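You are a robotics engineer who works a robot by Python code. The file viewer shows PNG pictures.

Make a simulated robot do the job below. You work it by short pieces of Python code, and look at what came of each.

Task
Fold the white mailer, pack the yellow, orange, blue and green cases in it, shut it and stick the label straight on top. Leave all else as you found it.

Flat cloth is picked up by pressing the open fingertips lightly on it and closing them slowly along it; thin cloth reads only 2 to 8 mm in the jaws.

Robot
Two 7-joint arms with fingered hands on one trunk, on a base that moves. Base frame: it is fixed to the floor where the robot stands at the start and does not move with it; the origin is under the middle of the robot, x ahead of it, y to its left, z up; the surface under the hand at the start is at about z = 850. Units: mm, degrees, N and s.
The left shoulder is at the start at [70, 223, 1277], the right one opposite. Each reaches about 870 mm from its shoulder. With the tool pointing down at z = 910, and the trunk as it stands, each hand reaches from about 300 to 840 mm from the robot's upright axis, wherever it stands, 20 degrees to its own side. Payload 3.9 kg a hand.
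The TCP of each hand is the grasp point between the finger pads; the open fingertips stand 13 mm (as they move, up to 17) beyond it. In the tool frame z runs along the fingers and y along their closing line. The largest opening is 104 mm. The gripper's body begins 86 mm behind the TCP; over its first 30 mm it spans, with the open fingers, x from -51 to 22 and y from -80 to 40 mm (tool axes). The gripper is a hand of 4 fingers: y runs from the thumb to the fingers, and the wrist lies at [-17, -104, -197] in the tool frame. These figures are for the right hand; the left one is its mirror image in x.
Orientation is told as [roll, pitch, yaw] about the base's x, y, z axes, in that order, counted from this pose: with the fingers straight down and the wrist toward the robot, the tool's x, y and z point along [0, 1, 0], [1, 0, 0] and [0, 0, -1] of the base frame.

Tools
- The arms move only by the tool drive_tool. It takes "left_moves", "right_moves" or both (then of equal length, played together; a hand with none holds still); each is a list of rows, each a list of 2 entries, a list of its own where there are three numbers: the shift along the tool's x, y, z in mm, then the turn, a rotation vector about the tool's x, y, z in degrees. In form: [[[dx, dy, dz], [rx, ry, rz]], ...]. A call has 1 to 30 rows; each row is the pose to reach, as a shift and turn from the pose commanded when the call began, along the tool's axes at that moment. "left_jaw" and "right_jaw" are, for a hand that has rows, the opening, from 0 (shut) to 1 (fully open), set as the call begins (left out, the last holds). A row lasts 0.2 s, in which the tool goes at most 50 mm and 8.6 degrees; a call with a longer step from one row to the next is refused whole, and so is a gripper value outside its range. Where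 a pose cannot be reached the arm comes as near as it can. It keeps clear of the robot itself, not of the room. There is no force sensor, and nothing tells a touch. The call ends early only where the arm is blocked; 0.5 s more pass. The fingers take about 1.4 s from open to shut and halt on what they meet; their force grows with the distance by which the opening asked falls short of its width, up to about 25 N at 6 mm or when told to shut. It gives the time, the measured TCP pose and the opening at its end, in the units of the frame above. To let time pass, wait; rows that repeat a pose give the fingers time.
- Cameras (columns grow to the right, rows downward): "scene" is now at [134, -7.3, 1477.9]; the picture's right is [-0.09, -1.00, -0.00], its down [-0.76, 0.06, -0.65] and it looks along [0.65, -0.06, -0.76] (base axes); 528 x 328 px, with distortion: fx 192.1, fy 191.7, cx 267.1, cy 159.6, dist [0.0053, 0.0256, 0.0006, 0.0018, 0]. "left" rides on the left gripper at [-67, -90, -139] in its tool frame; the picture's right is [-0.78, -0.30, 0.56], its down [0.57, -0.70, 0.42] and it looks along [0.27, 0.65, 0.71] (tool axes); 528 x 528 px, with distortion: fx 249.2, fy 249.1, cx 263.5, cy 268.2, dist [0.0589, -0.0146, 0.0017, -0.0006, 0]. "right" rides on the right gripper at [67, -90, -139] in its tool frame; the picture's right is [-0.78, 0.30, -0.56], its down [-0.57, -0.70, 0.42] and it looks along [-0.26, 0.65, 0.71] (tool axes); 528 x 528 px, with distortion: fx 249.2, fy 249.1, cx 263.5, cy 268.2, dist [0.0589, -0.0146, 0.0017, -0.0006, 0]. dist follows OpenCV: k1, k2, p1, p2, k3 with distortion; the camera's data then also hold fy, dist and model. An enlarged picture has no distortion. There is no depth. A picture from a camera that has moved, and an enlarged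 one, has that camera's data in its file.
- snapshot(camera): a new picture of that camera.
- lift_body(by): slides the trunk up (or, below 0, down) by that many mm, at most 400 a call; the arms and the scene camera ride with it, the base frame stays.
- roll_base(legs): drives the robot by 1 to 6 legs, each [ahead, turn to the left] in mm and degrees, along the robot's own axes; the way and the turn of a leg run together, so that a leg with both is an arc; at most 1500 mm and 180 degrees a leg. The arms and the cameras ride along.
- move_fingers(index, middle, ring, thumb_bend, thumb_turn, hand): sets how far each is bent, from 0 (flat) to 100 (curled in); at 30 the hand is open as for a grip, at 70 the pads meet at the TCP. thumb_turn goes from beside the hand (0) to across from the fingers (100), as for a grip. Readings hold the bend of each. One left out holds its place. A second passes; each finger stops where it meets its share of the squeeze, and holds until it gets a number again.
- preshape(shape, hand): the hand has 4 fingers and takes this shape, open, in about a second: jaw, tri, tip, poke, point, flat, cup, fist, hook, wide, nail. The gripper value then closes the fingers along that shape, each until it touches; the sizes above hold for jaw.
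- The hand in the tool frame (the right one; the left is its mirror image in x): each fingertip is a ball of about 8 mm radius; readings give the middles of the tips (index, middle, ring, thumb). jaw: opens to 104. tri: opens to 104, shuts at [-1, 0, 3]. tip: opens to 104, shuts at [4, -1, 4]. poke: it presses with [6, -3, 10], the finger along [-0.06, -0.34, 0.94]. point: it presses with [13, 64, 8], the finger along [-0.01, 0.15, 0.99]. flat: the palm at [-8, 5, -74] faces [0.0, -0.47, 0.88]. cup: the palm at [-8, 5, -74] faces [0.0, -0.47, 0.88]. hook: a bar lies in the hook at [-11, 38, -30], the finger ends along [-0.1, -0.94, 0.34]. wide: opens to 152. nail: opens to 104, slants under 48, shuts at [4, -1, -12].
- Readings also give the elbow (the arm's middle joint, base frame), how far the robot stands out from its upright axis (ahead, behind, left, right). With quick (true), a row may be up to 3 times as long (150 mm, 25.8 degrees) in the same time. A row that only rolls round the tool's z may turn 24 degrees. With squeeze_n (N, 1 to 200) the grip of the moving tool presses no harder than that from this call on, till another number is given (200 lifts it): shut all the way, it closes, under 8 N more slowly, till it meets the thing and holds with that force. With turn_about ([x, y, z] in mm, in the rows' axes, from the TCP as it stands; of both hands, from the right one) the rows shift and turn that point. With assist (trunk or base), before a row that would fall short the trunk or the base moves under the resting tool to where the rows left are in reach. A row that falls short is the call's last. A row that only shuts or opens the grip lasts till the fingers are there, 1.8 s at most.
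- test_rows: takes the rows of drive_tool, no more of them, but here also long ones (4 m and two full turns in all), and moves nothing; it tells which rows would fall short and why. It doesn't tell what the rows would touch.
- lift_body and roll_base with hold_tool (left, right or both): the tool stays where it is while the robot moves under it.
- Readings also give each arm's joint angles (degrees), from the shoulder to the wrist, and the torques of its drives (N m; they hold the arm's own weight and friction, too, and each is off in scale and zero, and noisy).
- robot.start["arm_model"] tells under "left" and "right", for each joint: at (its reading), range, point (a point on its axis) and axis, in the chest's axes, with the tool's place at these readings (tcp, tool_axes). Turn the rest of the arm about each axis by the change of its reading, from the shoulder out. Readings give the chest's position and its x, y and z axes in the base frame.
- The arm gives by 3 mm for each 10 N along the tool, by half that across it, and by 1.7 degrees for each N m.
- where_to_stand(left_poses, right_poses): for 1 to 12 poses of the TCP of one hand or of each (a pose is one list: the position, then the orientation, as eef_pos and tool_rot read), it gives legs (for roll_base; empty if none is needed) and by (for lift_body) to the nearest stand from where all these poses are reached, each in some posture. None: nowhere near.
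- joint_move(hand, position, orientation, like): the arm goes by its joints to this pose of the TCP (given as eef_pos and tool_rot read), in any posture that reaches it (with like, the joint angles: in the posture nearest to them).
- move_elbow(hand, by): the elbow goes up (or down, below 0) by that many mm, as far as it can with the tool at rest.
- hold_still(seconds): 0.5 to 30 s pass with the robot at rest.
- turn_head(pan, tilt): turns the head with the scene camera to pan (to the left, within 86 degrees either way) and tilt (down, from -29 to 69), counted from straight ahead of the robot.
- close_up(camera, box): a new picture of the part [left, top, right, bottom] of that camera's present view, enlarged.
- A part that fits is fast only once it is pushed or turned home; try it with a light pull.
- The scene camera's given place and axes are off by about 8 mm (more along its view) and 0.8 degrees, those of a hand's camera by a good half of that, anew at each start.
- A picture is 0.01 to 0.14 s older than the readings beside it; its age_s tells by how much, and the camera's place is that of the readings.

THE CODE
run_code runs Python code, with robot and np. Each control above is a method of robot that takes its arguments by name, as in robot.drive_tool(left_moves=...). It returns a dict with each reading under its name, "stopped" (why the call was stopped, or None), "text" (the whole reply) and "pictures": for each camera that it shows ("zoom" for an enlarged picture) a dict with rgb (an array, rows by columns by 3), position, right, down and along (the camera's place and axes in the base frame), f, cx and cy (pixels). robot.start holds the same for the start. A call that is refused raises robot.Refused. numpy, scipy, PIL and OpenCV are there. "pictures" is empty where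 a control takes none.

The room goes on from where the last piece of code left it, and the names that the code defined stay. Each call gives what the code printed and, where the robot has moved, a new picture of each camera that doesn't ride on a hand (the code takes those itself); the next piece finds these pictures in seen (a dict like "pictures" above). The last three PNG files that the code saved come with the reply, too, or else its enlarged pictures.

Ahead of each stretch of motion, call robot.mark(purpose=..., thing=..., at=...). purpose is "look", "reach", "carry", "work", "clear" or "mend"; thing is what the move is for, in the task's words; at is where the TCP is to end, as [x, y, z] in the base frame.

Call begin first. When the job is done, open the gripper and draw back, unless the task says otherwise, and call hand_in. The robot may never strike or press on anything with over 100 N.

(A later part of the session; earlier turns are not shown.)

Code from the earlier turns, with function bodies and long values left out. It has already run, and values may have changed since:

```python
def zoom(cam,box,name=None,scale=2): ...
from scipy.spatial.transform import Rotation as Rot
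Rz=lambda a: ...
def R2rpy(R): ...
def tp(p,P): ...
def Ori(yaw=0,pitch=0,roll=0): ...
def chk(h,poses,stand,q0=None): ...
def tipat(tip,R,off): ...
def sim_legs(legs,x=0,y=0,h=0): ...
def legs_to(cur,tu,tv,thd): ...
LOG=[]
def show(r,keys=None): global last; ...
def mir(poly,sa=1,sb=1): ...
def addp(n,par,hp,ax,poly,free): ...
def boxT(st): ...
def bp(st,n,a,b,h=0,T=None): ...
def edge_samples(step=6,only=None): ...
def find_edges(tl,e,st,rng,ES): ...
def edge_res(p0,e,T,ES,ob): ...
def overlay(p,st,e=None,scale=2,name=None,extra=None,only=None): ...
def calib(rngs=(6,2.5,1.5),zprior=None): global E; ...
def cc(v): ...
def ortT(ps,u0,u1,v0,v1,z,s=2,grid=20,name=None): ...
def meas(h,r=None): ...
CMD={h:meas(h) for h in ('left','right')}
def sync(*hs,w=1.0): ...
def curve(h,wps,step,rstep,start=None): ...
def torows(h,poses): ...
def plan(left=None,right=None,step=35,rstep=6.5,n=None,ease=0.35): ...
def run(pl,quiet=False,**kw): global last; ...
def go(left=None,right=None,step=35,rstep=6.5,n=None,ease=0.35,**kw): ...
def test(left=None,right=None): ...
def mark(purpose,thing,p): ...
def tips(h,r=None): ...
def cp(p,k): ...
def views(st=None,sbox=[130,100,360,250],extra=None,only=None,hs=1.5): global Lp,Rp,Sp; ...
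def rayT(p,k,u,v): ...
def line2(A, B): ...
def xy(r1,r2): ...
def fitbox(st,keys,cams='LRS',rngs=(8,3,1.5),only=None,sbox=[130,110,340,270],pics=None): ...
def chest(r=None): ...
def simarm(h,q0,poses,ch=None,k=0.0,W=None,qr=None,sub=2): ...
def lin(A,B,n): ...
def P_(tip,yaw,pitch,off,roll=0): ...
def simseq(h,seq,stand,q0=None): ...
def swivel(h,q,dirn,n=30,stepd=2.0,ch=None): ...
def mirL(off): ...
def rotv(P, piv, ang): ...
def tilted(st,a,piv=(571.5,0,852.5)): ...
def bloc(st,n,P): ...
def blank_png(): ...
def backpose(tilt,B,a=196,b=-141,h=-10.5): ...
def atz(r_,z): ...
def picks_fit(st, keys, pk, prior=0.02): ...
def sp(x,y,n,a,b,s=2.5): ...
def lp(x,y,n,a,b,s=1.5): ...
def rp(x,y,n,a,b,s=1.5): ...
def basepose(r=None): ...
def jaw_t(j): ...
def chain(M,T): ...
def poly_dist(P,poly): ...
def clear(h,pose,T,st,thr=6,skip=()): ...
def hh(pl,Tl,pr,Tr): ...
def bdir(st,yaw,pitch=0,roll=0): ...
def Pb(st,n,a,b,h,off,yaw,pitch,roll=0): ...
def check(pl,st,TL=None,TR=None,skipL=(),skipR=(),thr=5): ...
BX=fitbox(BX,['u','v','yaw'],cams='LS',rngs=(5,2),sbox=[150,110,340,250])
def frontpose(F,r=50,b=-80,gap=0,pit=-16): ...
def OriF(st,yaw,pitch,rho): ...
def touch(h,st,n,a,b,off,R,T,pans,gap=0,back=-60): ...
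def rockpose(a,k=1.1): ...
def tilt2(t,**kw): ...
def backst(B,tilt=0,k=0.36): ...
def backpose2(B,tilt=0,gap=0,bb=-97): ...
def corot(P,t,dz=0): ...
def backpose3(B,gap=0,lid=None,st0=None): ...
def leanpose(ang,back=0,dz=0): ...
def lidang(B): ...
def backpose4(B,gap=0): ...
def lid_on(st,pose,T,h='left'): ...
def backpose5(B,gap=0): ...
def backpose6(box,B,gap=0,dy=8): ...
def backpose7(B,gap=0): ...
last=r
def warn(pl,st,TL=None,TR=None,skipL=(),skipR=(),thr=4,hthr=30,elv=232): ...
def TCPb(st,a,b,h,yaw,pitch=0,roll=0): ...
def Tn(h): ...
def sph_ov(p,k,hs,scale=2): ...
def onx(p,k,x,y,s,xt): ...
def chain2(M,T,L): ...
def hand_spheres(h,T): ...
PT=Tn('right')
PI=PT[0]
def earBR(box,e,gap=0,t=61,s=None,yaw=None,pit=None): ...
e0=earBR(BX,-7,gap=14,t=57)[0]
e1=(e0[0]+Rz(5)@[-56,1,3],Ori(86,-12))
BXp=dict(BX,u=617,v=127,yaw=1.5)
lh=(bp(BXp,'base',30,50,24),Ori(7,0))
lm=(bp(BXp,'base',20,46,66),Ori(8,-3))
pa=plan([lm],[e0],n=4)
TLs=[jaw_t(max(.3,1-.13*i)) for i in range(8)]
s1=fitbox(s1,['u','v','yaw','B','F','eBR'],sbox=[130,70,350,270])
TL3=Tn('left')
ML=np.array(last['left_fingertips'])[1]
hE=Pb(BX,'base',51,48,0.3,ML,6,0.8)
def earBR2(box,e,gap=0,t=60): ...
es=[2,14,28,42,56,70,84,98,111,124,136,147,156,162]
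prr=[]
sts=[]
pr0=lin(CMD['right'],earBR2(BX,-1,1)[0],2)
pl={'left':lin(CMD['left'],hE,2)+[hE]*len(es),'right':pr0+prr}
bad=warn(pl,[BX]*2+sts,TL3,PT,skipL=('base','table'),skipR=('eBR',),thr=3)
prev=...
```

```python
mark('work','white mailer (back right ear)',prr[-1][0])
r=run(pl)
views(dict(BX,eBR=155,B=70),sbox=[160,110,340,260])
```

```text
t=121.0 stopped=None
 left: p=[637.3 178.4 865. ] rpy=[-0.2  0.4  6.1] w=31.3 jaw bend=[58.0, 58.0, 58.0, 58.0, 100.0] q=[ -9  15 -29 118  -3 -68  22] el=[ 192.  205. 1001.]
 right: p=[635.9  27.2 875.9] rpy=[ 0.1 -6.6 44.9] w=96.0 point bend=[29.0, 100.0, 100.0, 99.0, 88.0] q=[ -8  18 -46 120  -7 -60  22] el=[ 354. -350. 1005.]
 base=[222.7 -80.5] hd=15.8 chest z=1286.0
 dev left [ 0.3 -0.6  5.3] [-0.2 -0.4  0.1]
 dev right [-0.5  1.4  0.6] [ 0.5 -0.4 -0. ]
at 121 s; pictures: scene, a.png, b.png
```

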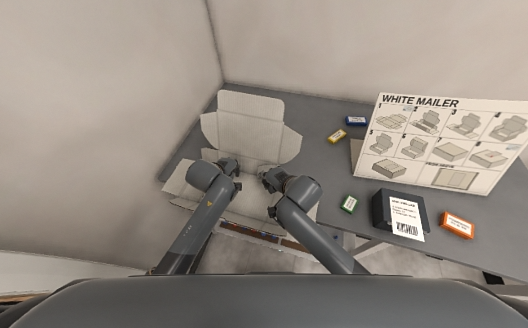

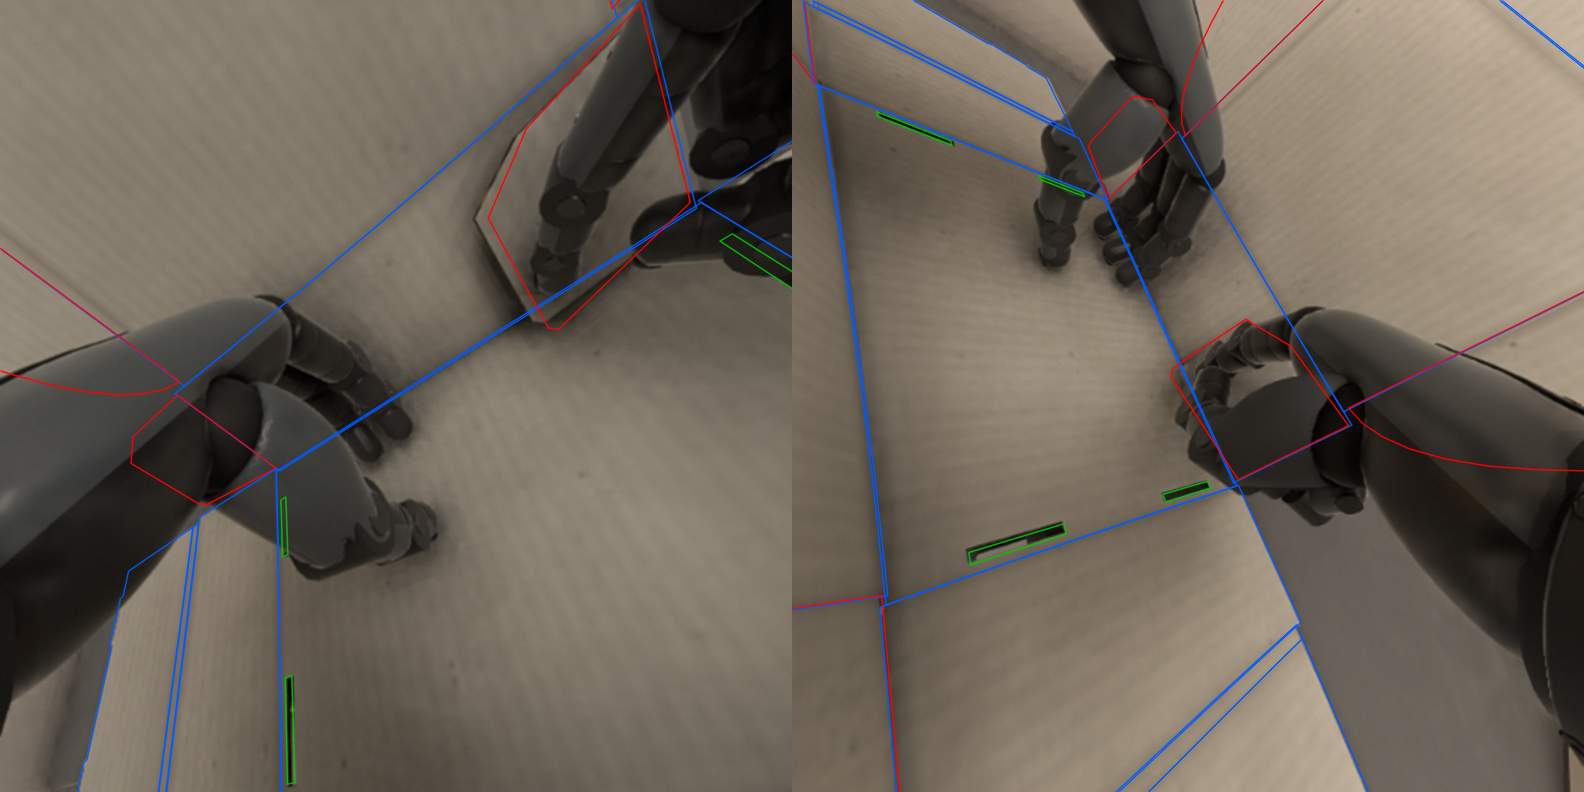

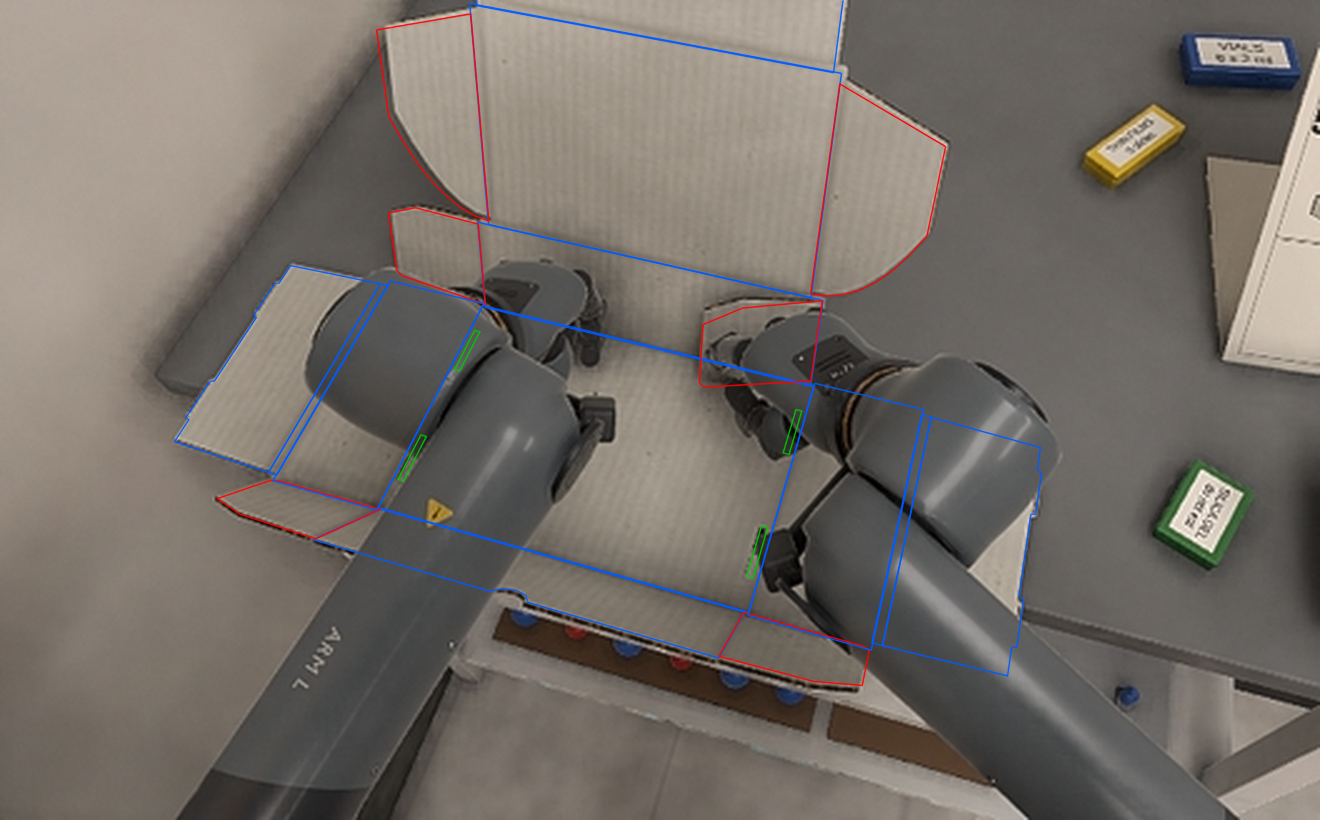

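```python
s1=picks_fit(dict(BX,eBR=160,B=70),['B','eBR'],[lp(474,217,'eBR',137,-197.4),lp(532,319,'eBR',87,-197.4),lp(516,133,'eBR',149,-172),sp(950,143,'dR',282,-178),sp(385,26,'dL',282,178)])
def PtB(a,b,z,yaw,pit=0,st=None): 
    st=st or BX; R=bdir(st,yaw,pit); return (tipat(bp(st,'base',a,b,z),R,PI),R)
wp=[PtB(44,-78,34,45,-6),PtB(29,-95,55,45,-6),PtB(18,-100,88,42,-5),PtB(-10,-75,104,36,-3)]
pl=plan(None,wp,step=24)
bad=warn(pl,dict(BX,eBR=80),TL3,PT,skipR=('eBR',))
print([bloc(BX,'base',p+R@PI).round().tolist() for p,R in pl['right']])
if not bad:
    mark('clear','white mailer (back right ear)',wp[-1][0])
    r=run(pl)
    mark('reach','white mailer (front wall)',wp[-1][0]+Rz(15.8)@[-120,0,0])
    oldL=CMD['left']; mL=meas('left')
    r=robot.roll_base(legs=[[-120,0]],hold_tool='left'); show(r); print(r['text'][:300])
    print('left moved',(meas('left')[0]-mL[0]).round(1))
    views(dict(BX,eBR=85),sbox=[160,80,360,230])
```

```text
{'B': 67.9, 'eBR': 161.3} [0.8 1.5 1.2 2.4 1.6]
 row 6 L {} R {} cam-idx1:21
right q [-12.  13. -58. 134. -25. -83.  30.] el [ 316. -329. 1002.] max v -329 err 0 rows 7
[[[49.0, -74.0, 30.0]], [[37.0, -86.0, 41.0]], [[28.0, -96.0, 58.0]], [[22.0, -99.0, 81.0]], [[13.0, -99.0, 94.0]], [[1.0, -88.0, 101.0]], [[-10.0, -75.0, 104.0]]]
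at 121 s; pictures: none, as the robot has not moved
```

```python
wp=[PtB(44,-78,34,45,-6),PtB(29,-95,55,45,-6),PtB(18,-102,88,42,-5),PtB(-5,-98,104,36,-3)]
pl=plan(None,wp,step=24)
bad=warn(pl,dict(BX,eBR=80),TL3,PT,skipR=('eBR',))
if not bad:
    mark('clear','white mailer (back right ear)',wp[-1][0])
    r=run(pl)
    mark('reach','white mailer (front wall)',wp[-1][0]+Rz(15.8)@[-120,0,0])
    oldL=CMD['left']; mL=meas('left')
    r=robot.roll_base(legs=[[-120,0]],hold_tool='left'); show(r); print(r['text'][:300])
    print('left moved',(meas('left')[0]-mL[0]).round(1))
    views(dict(BX,eBR=85),sbox=[160,80,360,230])
```

```text
right q [-14.  17. -56. 138. -22. -81.  29.] el [ 310. -348. 1007.] max v -348 err 0 rows 7
t=123.3 stopped=None
 left: p=[637.1 178.5 864.9] rpy=[-0.3  0.3  6. ] w=32.4 jaw bend=[57.0, 58.0, 58.0, 57.0, 100.0] q=[ -9  15 -29 118  -3 -68  22] el=[ 190.  210. 1002.]
 right: p=[560.1  -1.7 958.3] rpy=[-0.1 -3.5 36. ] w=0.0 point bend=[29.0, 100.0, 100.0, 99.0, 88.0] q=[-12  20 -57 138 -22 -81  33] el=[ 326. -361. 1009.]
 base=[222.7 -80.5] hd=15.8 chest z=1285.9
 dev right [-1.  -0.7 -0.1] [ 0.2 -0.5  0. ]
t=127.3 stopped=None
 left: p=[637.  178.4 865. ] rpy=[-0.3  0.2  5.9] w=32.1 jaw bend=[57.0, 58.0, 58.0, 57.0, 100.0] q=[ 12  13 -24  96   5 -66  20] el=[ 191.  192. 1013.]
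 right: p=[444.2 -33.9 957.5] rpy=[ 0.  -3.5 36.1] w=0.0 point bend=[29.0, 100.0, 100.0, 99.0, 88.0] q=[ -2  30 -61 140 -16 -83  45] el=[ 274. -428. 1023.]
 base=[ 110.6 -113.7] hd=15.7 chest z=1285.7
time: 127.3
left_eef_pos: [661.2, -20.3, 865.0]
left_tool_rot: [-0.3, 0.2, -11.5]
left_gripper_width: 32.1
left_shape: jaw
left_bend: [57.0, 58.0, 58.0, 57.0, 100.0]
left_fingertips: [[-9.5, 23.0, 4.3], [10.7, 22.9, 4.6], [32.3, 24.0, 0.9], [1.6, -25.2, 2.6]]
left_joint angles: [12.0, 12.6, -23.7, 9
left moved [-0.1 -0.1  0.1]
at 127 s; pictures: scene, a.png, b.png
```

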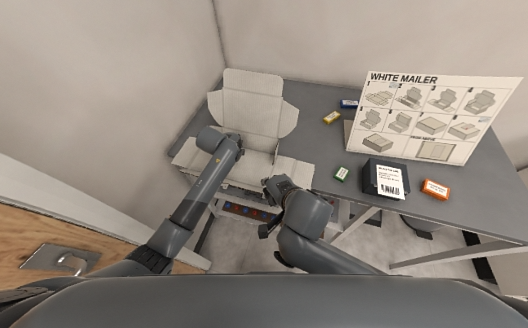

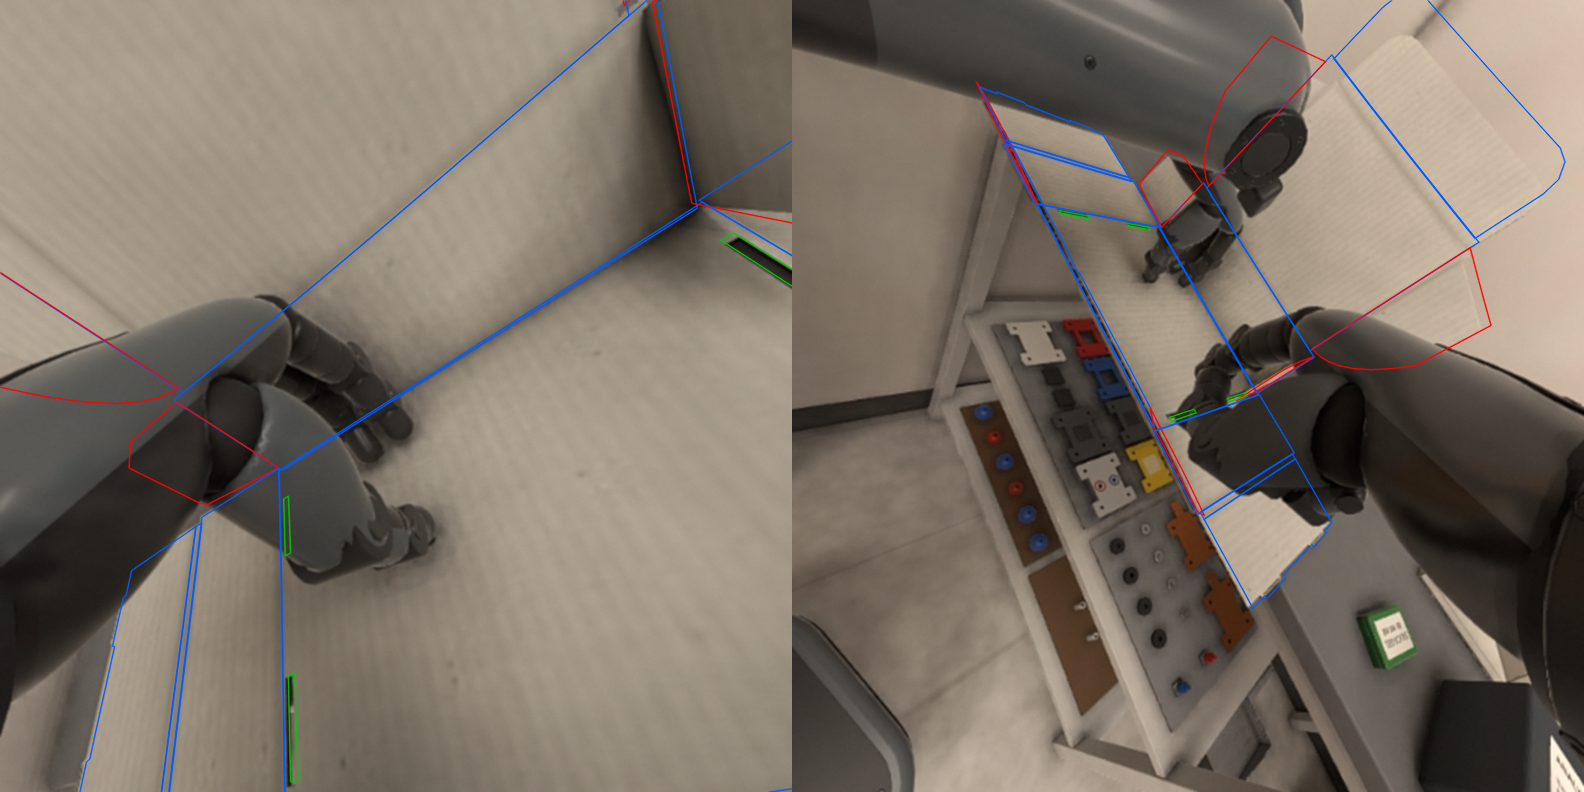

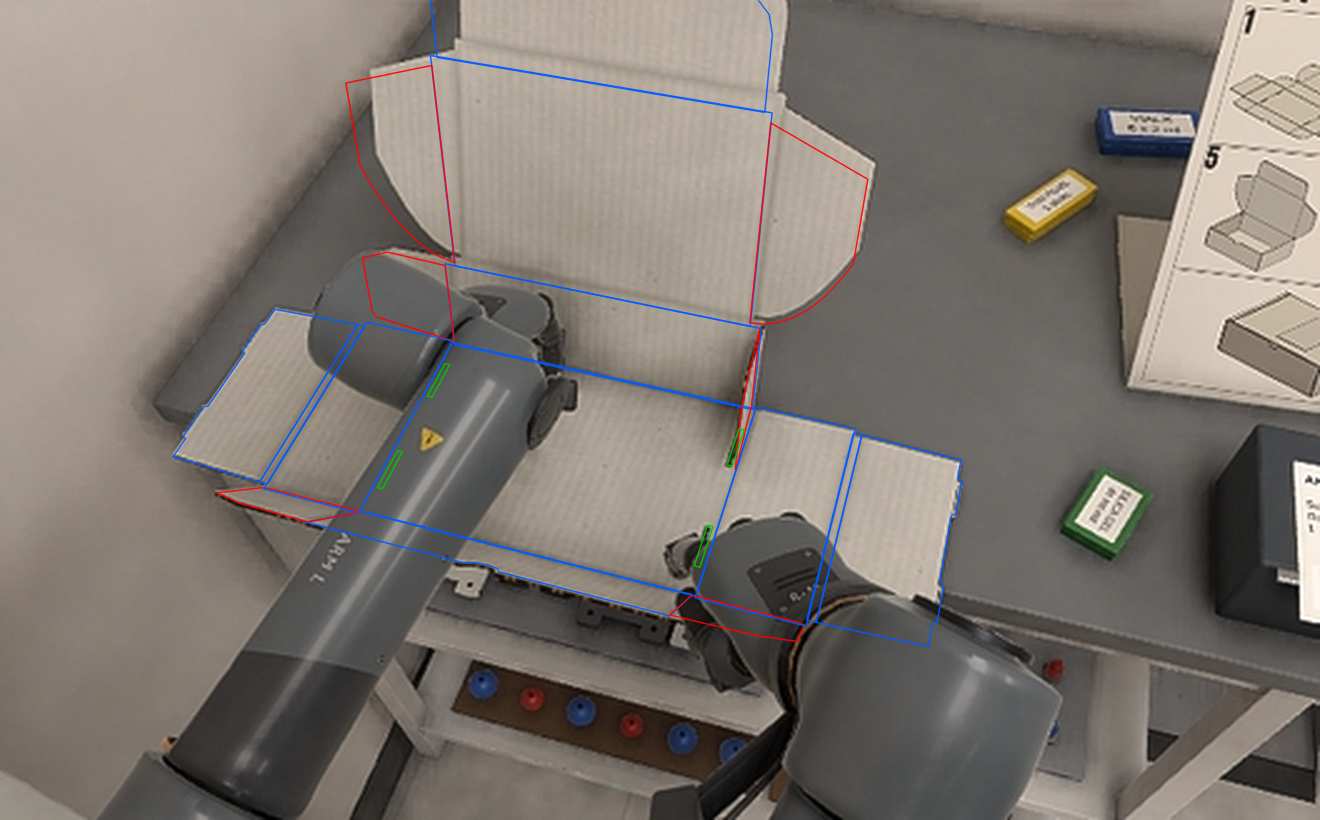

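```python
sync('right')
s1=fitbox(dict(BX,eBR=85,B=70),['u','v','yaw','B','F','eBR','lid'],sbox=[150,70,330,230])
BX.update({k:s1[k] for k in ('u','v','yaw','B','F','eBR','lid')})
def Fp(F,gap=0,b=-76):
    st=dict(BX,F=F); s=np.interp(F,[50,70,100,143],[56,60,61,60])
    R=bdir(st,np.interp(F,[50,143],[26,22]),np.interp(F,[53,90,143],[0,-6,-22]))
    return touch('right',st,'F',-80.5-s,b,PI,R,PT,('F','eFR'),gap,back=-40)+(st,)
Fs=[62,72,82,92,102,112,121,129,136,142,146]
w0=Fp(53,10)[0]; wv=(w0[0]+[-4,-14,42],bdir(BX,29,-1))
pa=plan(None,[wv,w0])['right']; sts=[BX]*len(pa)
for F in Fs:
    p,c,s=Fp(F); pa.append(p); sts.append(s); print(F,c,p[0].round(),bloc(s,'base',p[0]+p[1]@PI).round(),clear('left',CMD['left'],TL3,s,8,('base',)))
pl={'right':pa}
bad=warn(pl,sts,TL3,PT,skipR=('F',))
test(None,pa)
```

```text
{'u': 605.0, 'v': 143.4, 'yaw': -0.5, 'B': 66.4, 'F': 52.9, 'eBR': 84.6, 'lid': 0.4} [8, 51, 183] 0.18
62 F:idx2 [433.  31. 898.] [[-122.  -76.   43.]] {'table': 'mid3:-5'}
72 F:idx2 [444.  32. 906.] [[-111.  -76.   52.]] {'table': 'mid3:-5'}
82 F:idx2 [456.  32. 910.] [[-99. -76.  58.]] {'table': 'mid3:-5'}
92 F:idx3 [468.  32. 910.] [[-87. -76.  60.]] {'table': 'mid3:-5'}
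102 F:idx3 [479.  33. 908.] [[-76. -76.  61.]] {'table': 'mid3:-5'}
112 F:idx3 [490.  33. 903.] [[-65. -76.  59.]] {'table': 'mid3:-5'}
121 F:idx3 [499.  33. 897.] [[-56. -76.  55.]] {'table': 'mid3:-5'}
129 F:idx3 [507.  34. 890.] [[-49. -76.  51.]] {'table': 'mid3:-5'}
136 F:idx3 [514.  34. 884.] [[-43. -76.  47.]] {'table': 'mid3:-5'}
142 F:idx3 [519.  35. 878.] [[-38. -76.  43.]] {'table': 'mid3:-5'}
146 F:idx3 [522.  35. 874.] [[-35. -76.  40.]] {'table': 'mid3:-5'}
right q [  2.  20. -64. 106. -45. -64.  75.] el [ 279. -375. 1006.] max v -353 err 0 rows 15
every row is in reach
right fingertips at the last pose, as now bent (base frame): [[566.0, -106.0, 898.0], [483.0, -136.0, 924.0], [479.0, -156.0, 927.0], [526.0, -104.0, 910.0]]
at 127 s; pictures: scene, 638_zoom.png, 639_zoom.png, 640_zoom.png
```

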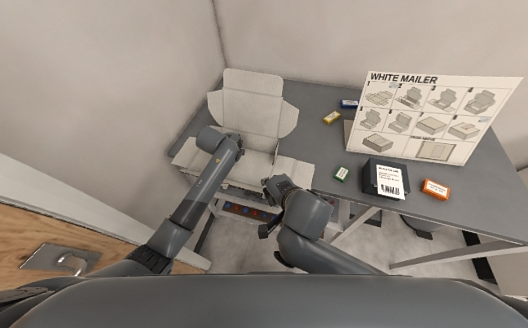

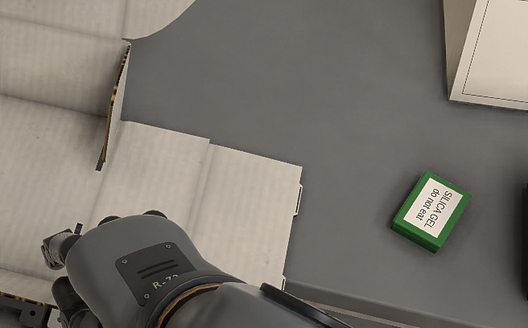

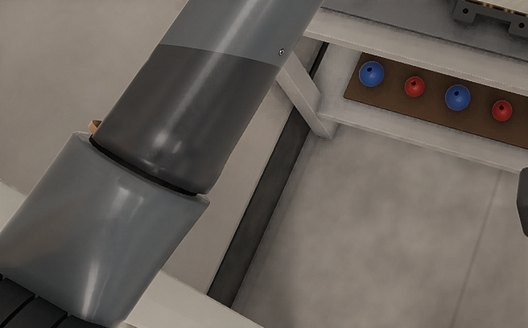

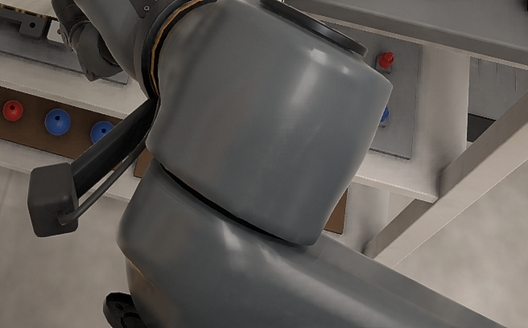

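```python
mark('work','white mailer (front wall crease)',pa[-1][0])
r=run(pl)
views(dict(BX,F=140),sbox=[160,80,340,230])
s1=fitbox(dict(BX,F=138),['u','v','yaw','B','F','eBR','eFL','eFR'],sbox=[150,70,330,230])
views(s1,sbox=[160,80,340,230]); print(r['right_fingertips'])
```

```text
t=130.9 stopped=None
 left: p=[637.7 178.8 865.2] rpy=[-0.2  0.1  5.9] w=31.1 jaw bend=[58.0, 58.0, 58.0, 57.0, 100.0] q=[ 12  13 -24  96   5 -66  20] el=[ 191.  192. 1013.]
 right: p=[522.9  35.2 873.1] rpy=[ -0.  -21.7  21.6] w=0.0 point bend=[29.0, 100.0, 100.0, 99.0, 88.0] q=[  3  21 -65 106 -44 -64  76] el=[ 288. -377. 1010.]
 base=[ 110.7 -113.7] hd=15.7 chest z=1285.9
 dev right [ 0.9  0.3 -1.1] [-0.1  0.3  0.1]
{'u': 605.8, 'v': 143.1, 'yaw': -0.8, 'B': 65.0, 'F': 124.1, 'eBR': 85.2, 'eFL': 14.4, 'eFR': 0.0} [12, 3, 11] 0.13
[[14.0, 63.2, -0.2], [-10.7, -7.0, -55.6], [-29.9, -9.6, -61.1], [18.4, 30.3, -26.5]]
at 131 s; pictures: scene, a.png, b.png
```

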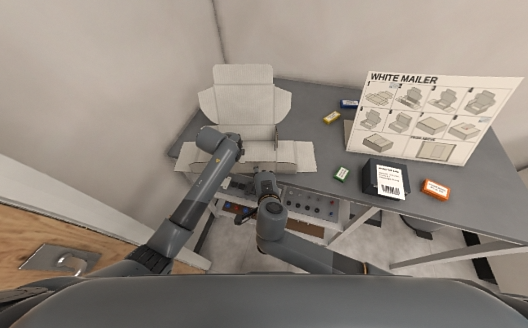

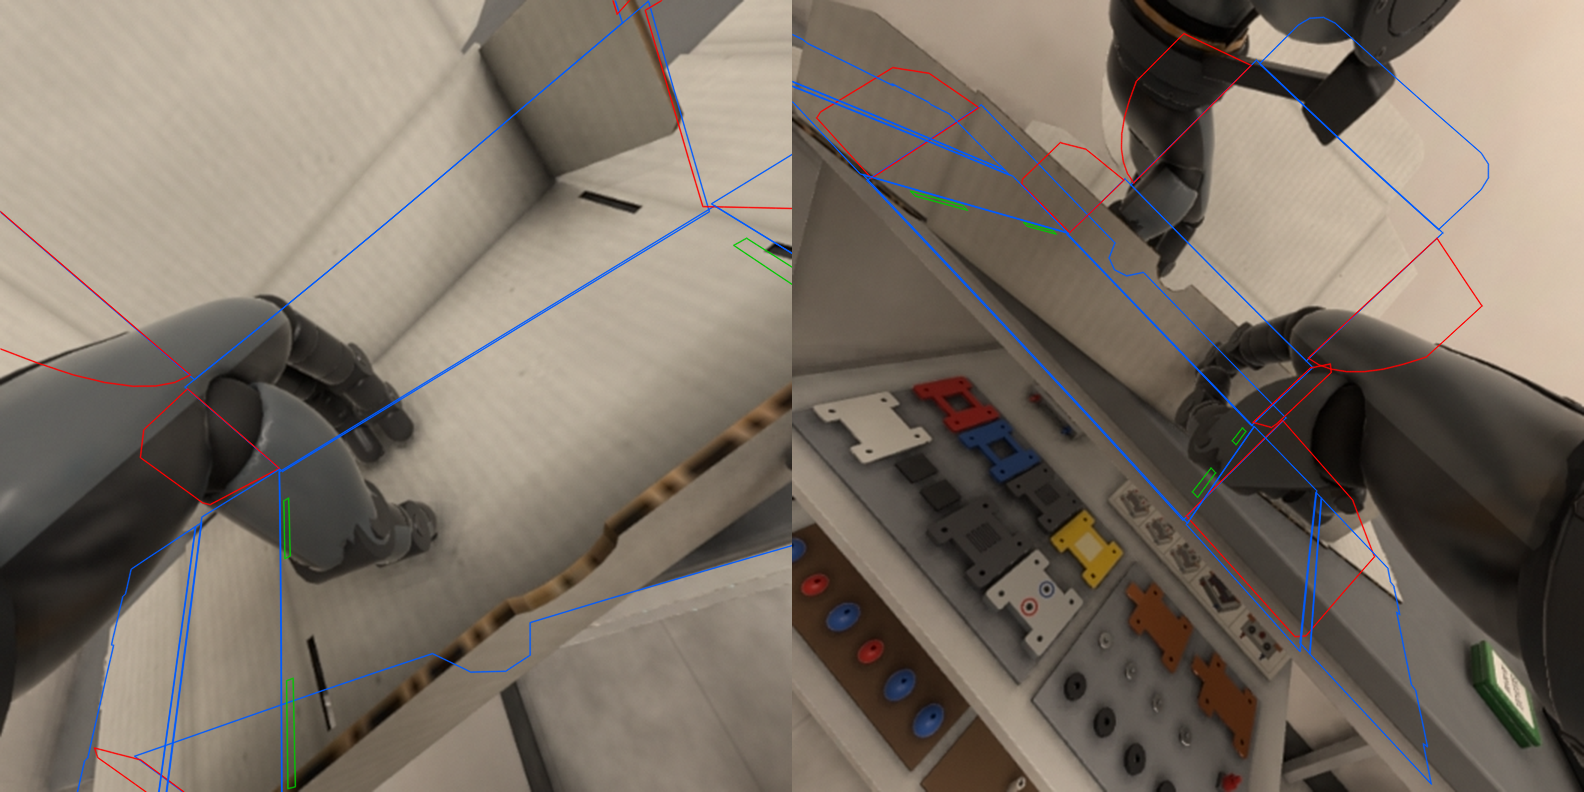

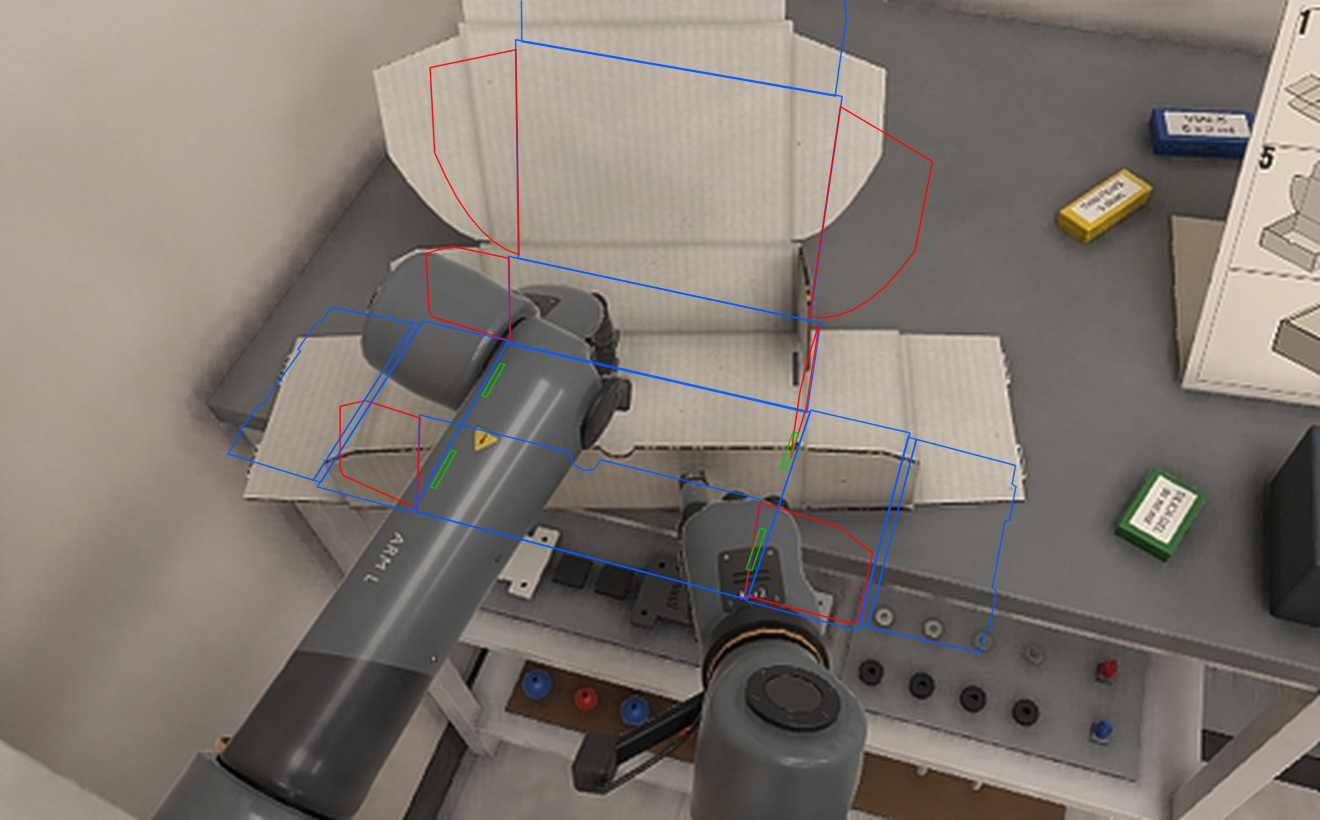

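```python
for r_ in LOG[-7:]: print(r_['time'],np.round(r_['left_joint torques'],2),np.round(r_['left_joint angles']),r_['left_eef_pos'],r_['left_gripper_width'])
s1=picks_fit(dict(BX,u=650,v=135,yaw=15,F=100),['u','v','yaw','F','B'],[sp(245,497,'iL',-75,277),sp(1026,499,'iR',-75,-277),sp(999,337,'iR',75,-277),sp(297,338,'iL',75,277),lp(611,202,'base',42.5,-118),sp(918,463,'eFR',-137,-197),sp(326,462,'eFL',-137,197),sp(373,71,'dL',282,178),sp(886,70,'dR',282,-178)])
s1=fitbox(s1,['u','v','yaw','B','F','eBR','lid'],sbox=[150,70,330,230])
views(s1,sbox=[160,80,340,230])
print(bloc(s1,'base',tips('left')).round(1)); print(bloc(s1,'F',tips('right')).round(1))
```

```text
113.3 [ 5.57 -1.25  1.25  8.17 -1.03  0.67  0.1 ] [-12.  15. -31. 132. -11. -74.  25.] [644.2, -26.5, 942.7] 86.8
115.1 [ 5.46 -0.71  1.52  8.5  -1.07  0.65  0.02] [-12.  15. -31. 131. -11. -74.  25.] [644.0, -26.7, 942.2] 99.9
117.2 [ 6.46 -0.95  1.69  9.05 -1.05  0.74  0.09] [ -8.  15. -29. 119.  -4. -70.  22.] [669.5, -23.5, 878.2] 29.3
121.0 [ 1.99  1.08  0.58  2.78  0.1  -0.63 -0.16] [ -9.  15. -29. 118.  -3. -68.  22.] [661.5, -20.3, 865.0] 31.3
123.3 [ 1.76  1.64  0.78  3.62 -0.09 -0.58 -0.1 ] [ -9.  15. -29. 118.  -3. -68.  22.] [661.3, -20.2, 864.9] 32.4
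127.3 [ 5.9   1.42  1.2   3.51 -0.19 -0.62 -0.16] [ 12.  13. -24.  96.   5. -66.  20.] [661.2, -20.3, 865.0] 32.1
130.9 [10.54  0.59  2.28  7.74 -0.81  0.39  0.04] [ 12.  13. -24.  96.   5. -66.  20.] [662.0, -20.1, 865.2] 31.1
{'u': 649.1, 'v': 141.1, 'yaw': 15.2, 'F': 89.1, 'B': 65.9} [1.7 1.1 0.3 1.  0.8 1.5 0.7 0.4 0.6]
{'u': 648.9, 'v': 141.4, 'yaw': 15.2, 'B': 66.4, 'F': 88.4, 'eBR': 84.8, 'lid': -1.0} [43, 22, 169] 0.15
[[ 19.3  26.5   6.5]
 [ 23.1  45.2   5.9]
 [ 27.6  66.1   9.4]
 [-24.   42.9   7.5]]
[[-123.1  -48.4  -10.6]
 [-150.5  -82.   -91.2]
 [-154.6 -101.3  -93.4]
 [-136.3  -48.5  -50.3]]
at 131 s; pictures: a.png, b.png
```

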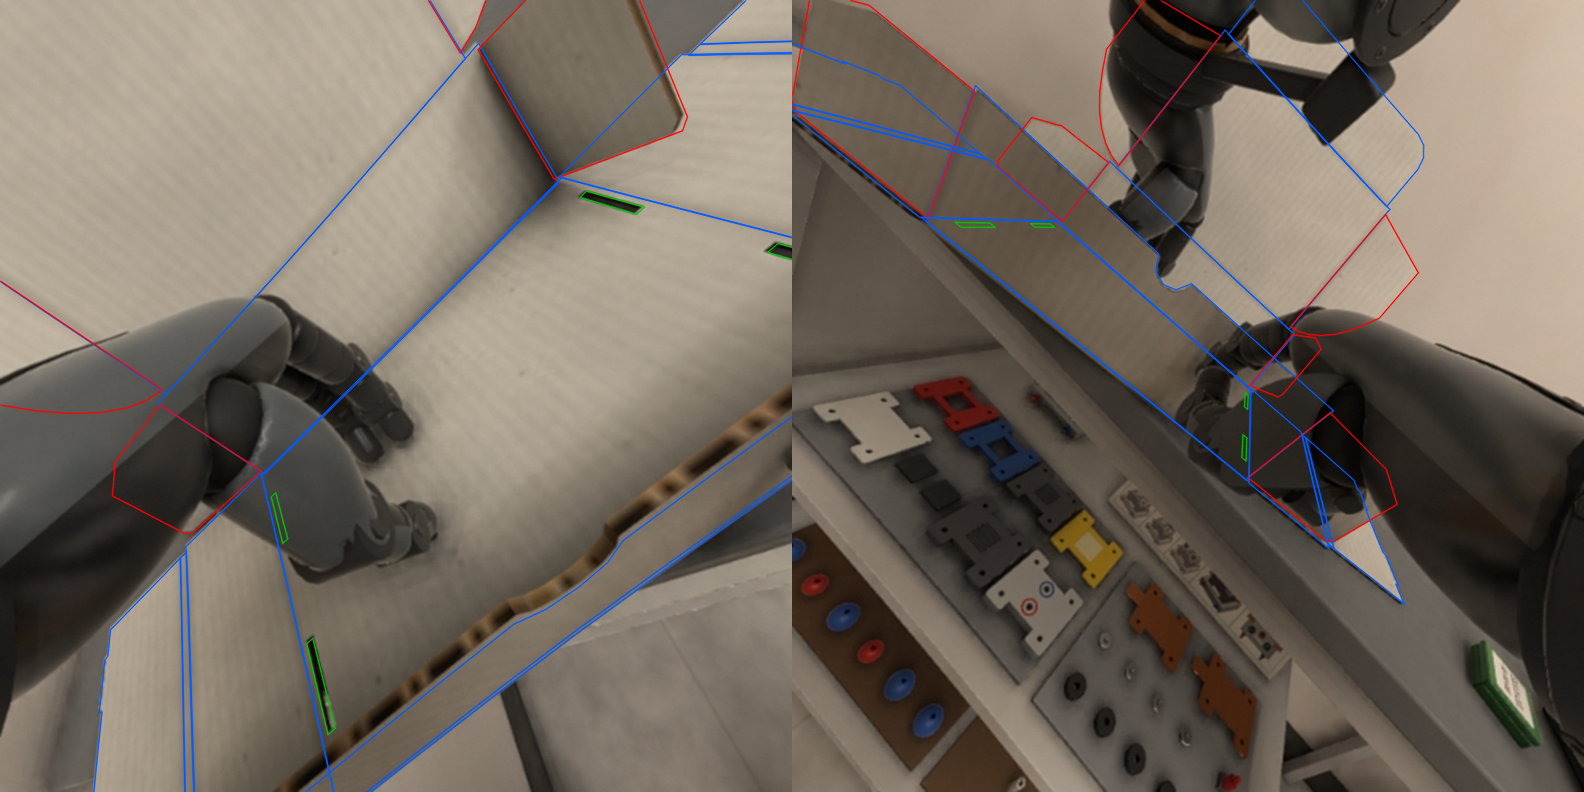

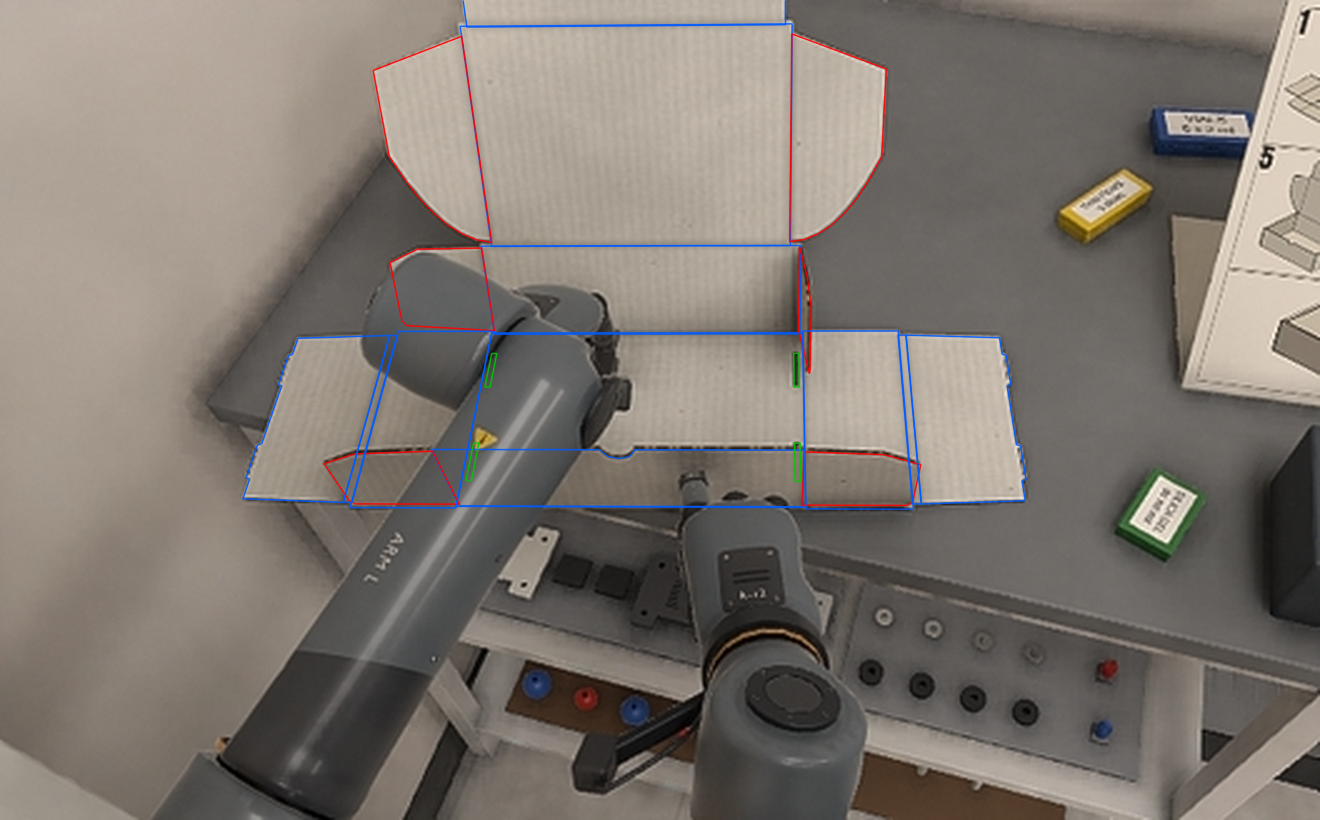

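```python
BX.update({k:s1[k] for k in ('u','v','yaw','B','eBR')}); BX['F']=88
sync('left')
# green case
zg=zoom('scene',[300,160,380,210]); 
img=ortT([cp(zg,'S')],580,740,-330,-170,z=878,s=4,grid=20,name='c.png')
r1=PtB(-122,-56,46,10,-14); r2=PtB(-165,-120,48,8,-6); r3=(tipat([470,-62,895],Ori(22,-2),PI),Ori(22,-2))
l1=(CMD['left'][0]+[0,0,6],CMD['left'][1]); l2=TCPb(BX,-10,35,75,-4,-6); l3=TCPb(BX,-95,35,104,0,-16)
pa=plan(None,[r1,r2,r3],step=24)['right']
pl={'right':pa}
sts=[dict(BX,F=max(55,88-14*(i+1))) for i in range(len(pa))]
bad=warn(pl,sts,TL3,PT,skipR=('F',))
print([bloc(BX,'base',p+R@PI).round().tolist() for p,R in pa])
if not bad:
    mark('reach','white mailer (front right ear)',r3[0])
    r=run(pl)
    s1=fitbox(dict(BX,F=56),['u','v','yaw','B','F'],sbox=[150,70,330,230],rngs=(10,4,1.5))
    views(s1,sbox=[160,80,340,230])
```

```text
right q [-16.  38. -62. 137. -31. -75.  61.] el [ 214. -478. 1050.] max v -383 err 0 rows 9
[[[-109.0, -52.0, 44.0]], [[-122.0, -56.0, 46.0]], [[-134.0, -71.0, 48.0]], [[-146.0, -91.0, 49.0]], [[-158.0, -112.0, 49.0]], [[-173.0, -126.0, 47.0]], [[-190.0, -136.0, 45.0]], [[-208.0, -143.0, 43.0]], [[-223.0, -147.0, 40.0]]]
t=133.2 stopped=None
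 left: p=[637.5 178.6 865.5] rpy=[-0.1  0.3  5.8] w=28.7 jaw bend=[58.0, 58.0, 58.0, 60.0, 100.0] q=[ 12  13 -24  96   5 -66  20] el=[ 190.  193. 1013.]
 right: p=[422.9 -94.2 895.4] rpy=[ 0.2 -2.2 22.3] w=0.0 point bend=[29.0, 100.0, 100.0, 99.0, 88.0] q=[-14  40 -63 137 -30 -76  63] el=[ 228. -482. 1050.]
 base=[ 110.7 -113.7] hd=15.7 chest z=1284.1
 dev right [2.6 1.4 0.9] [ 0.3 -0.1  0.3]
{'u': 648.8, 'v': 141.2, 'yaw': 15.3, 'B': 65.6, 'F': 56.0} [45, 1, 161] 0.14
at 133 s; pictures: scene, c.png, a.png, b.png
```

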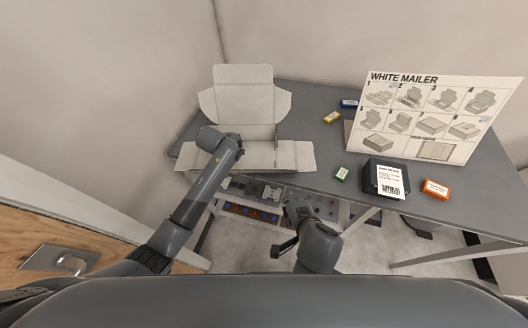

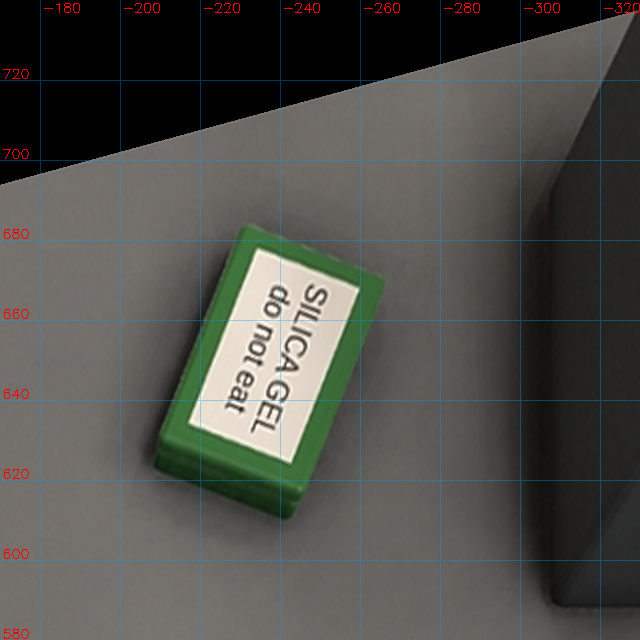

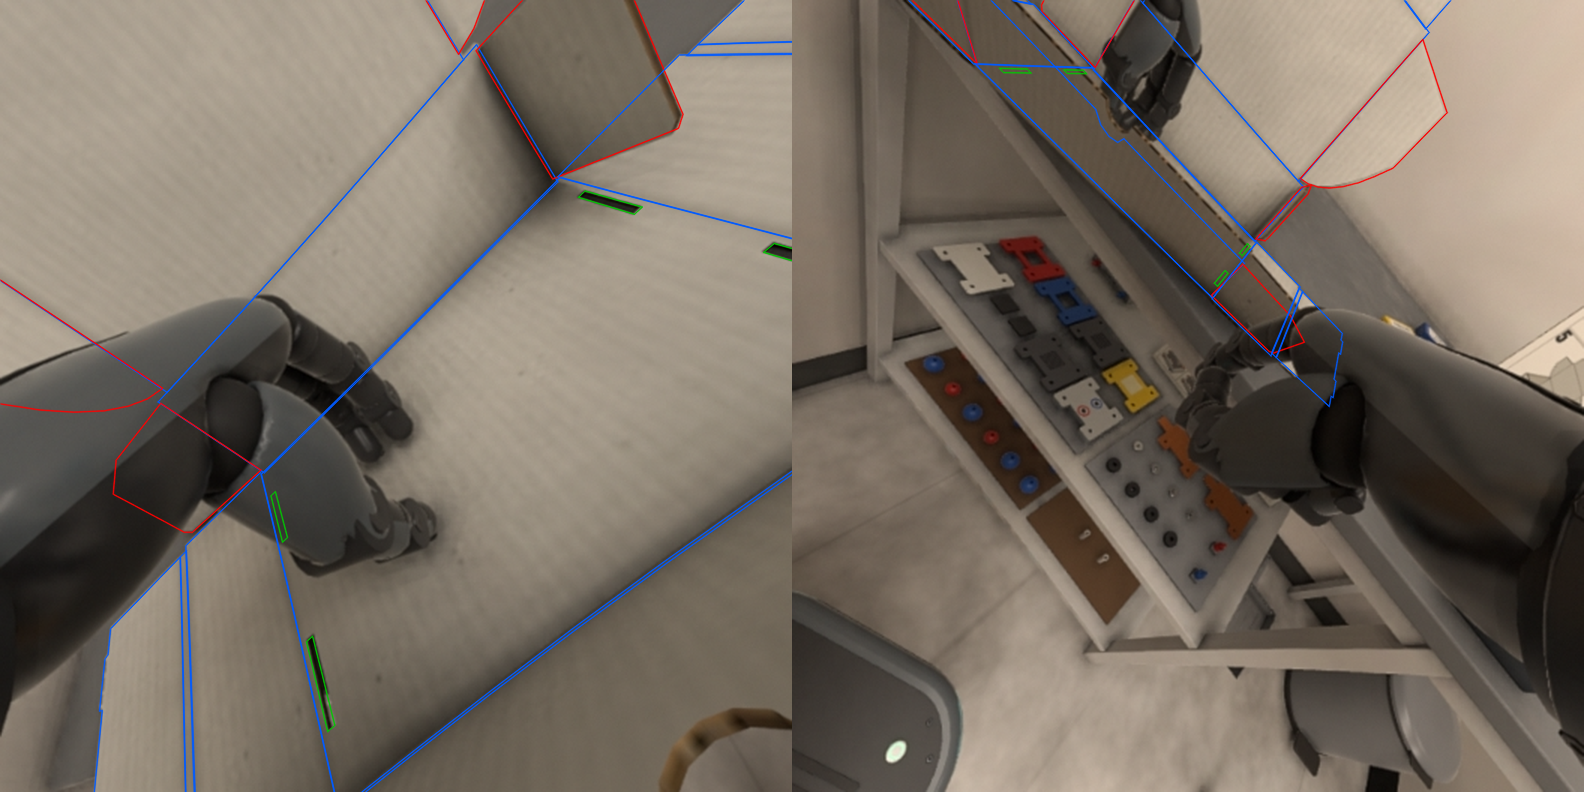

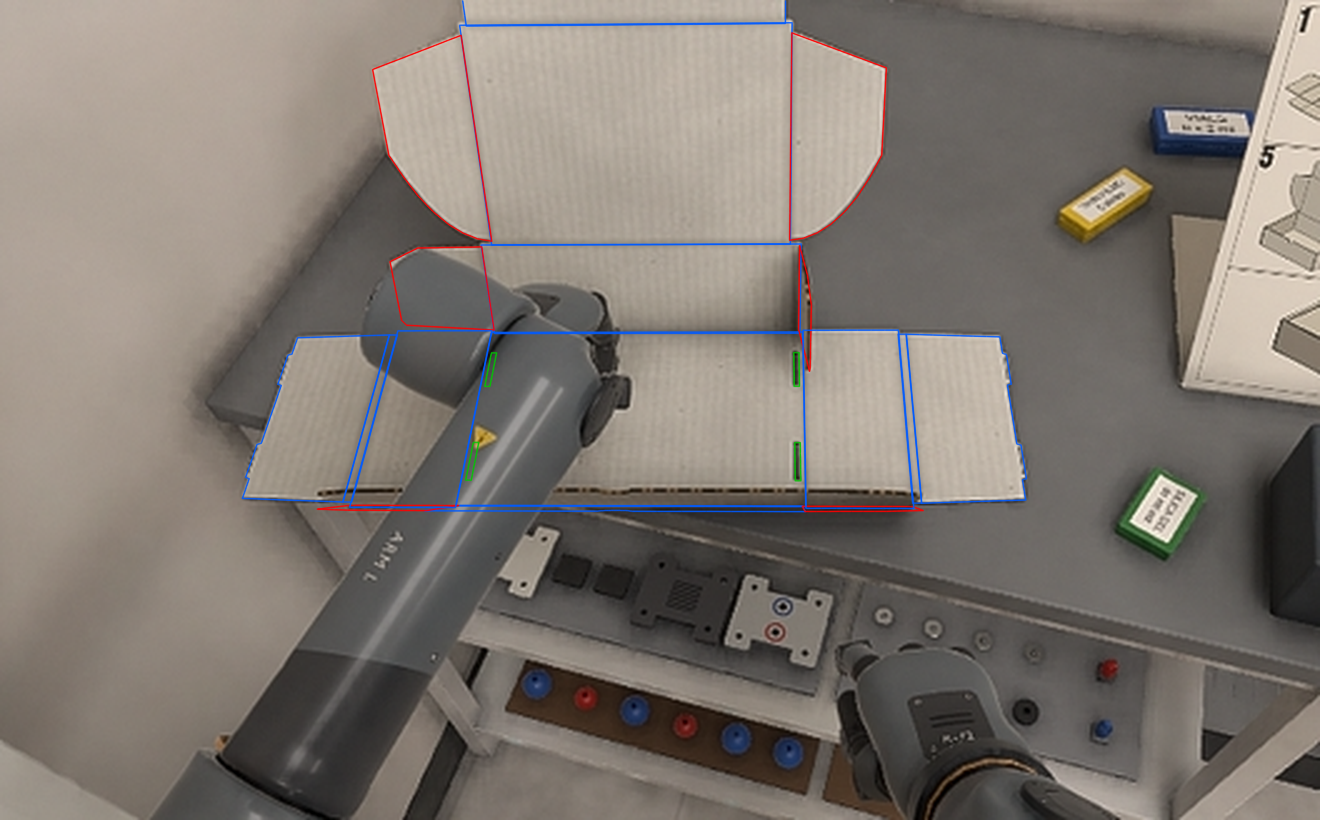

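```python
s1=picks_fit(dict(BX,F=65),['F'],[sp(320,493,'eFL',-137,197),sp(918,493,'eFR',-137,-197)])
s1=fitbox(s1,['u','v','yaw','B','F'],sbox=[150,70,330,230],rngs=(3,1.5))
views(s1,sbox=[160,80,340,230])
```

```text
{'F': 66.6} [1.5 2.3]
{'u': 648.7, 'v': 141.3, 'yaw': 15.2, 'B': 65.6, 'F': 66.6} [42, 2, 163] 0.14
at 133 s; pictures: a.png, b.png
```

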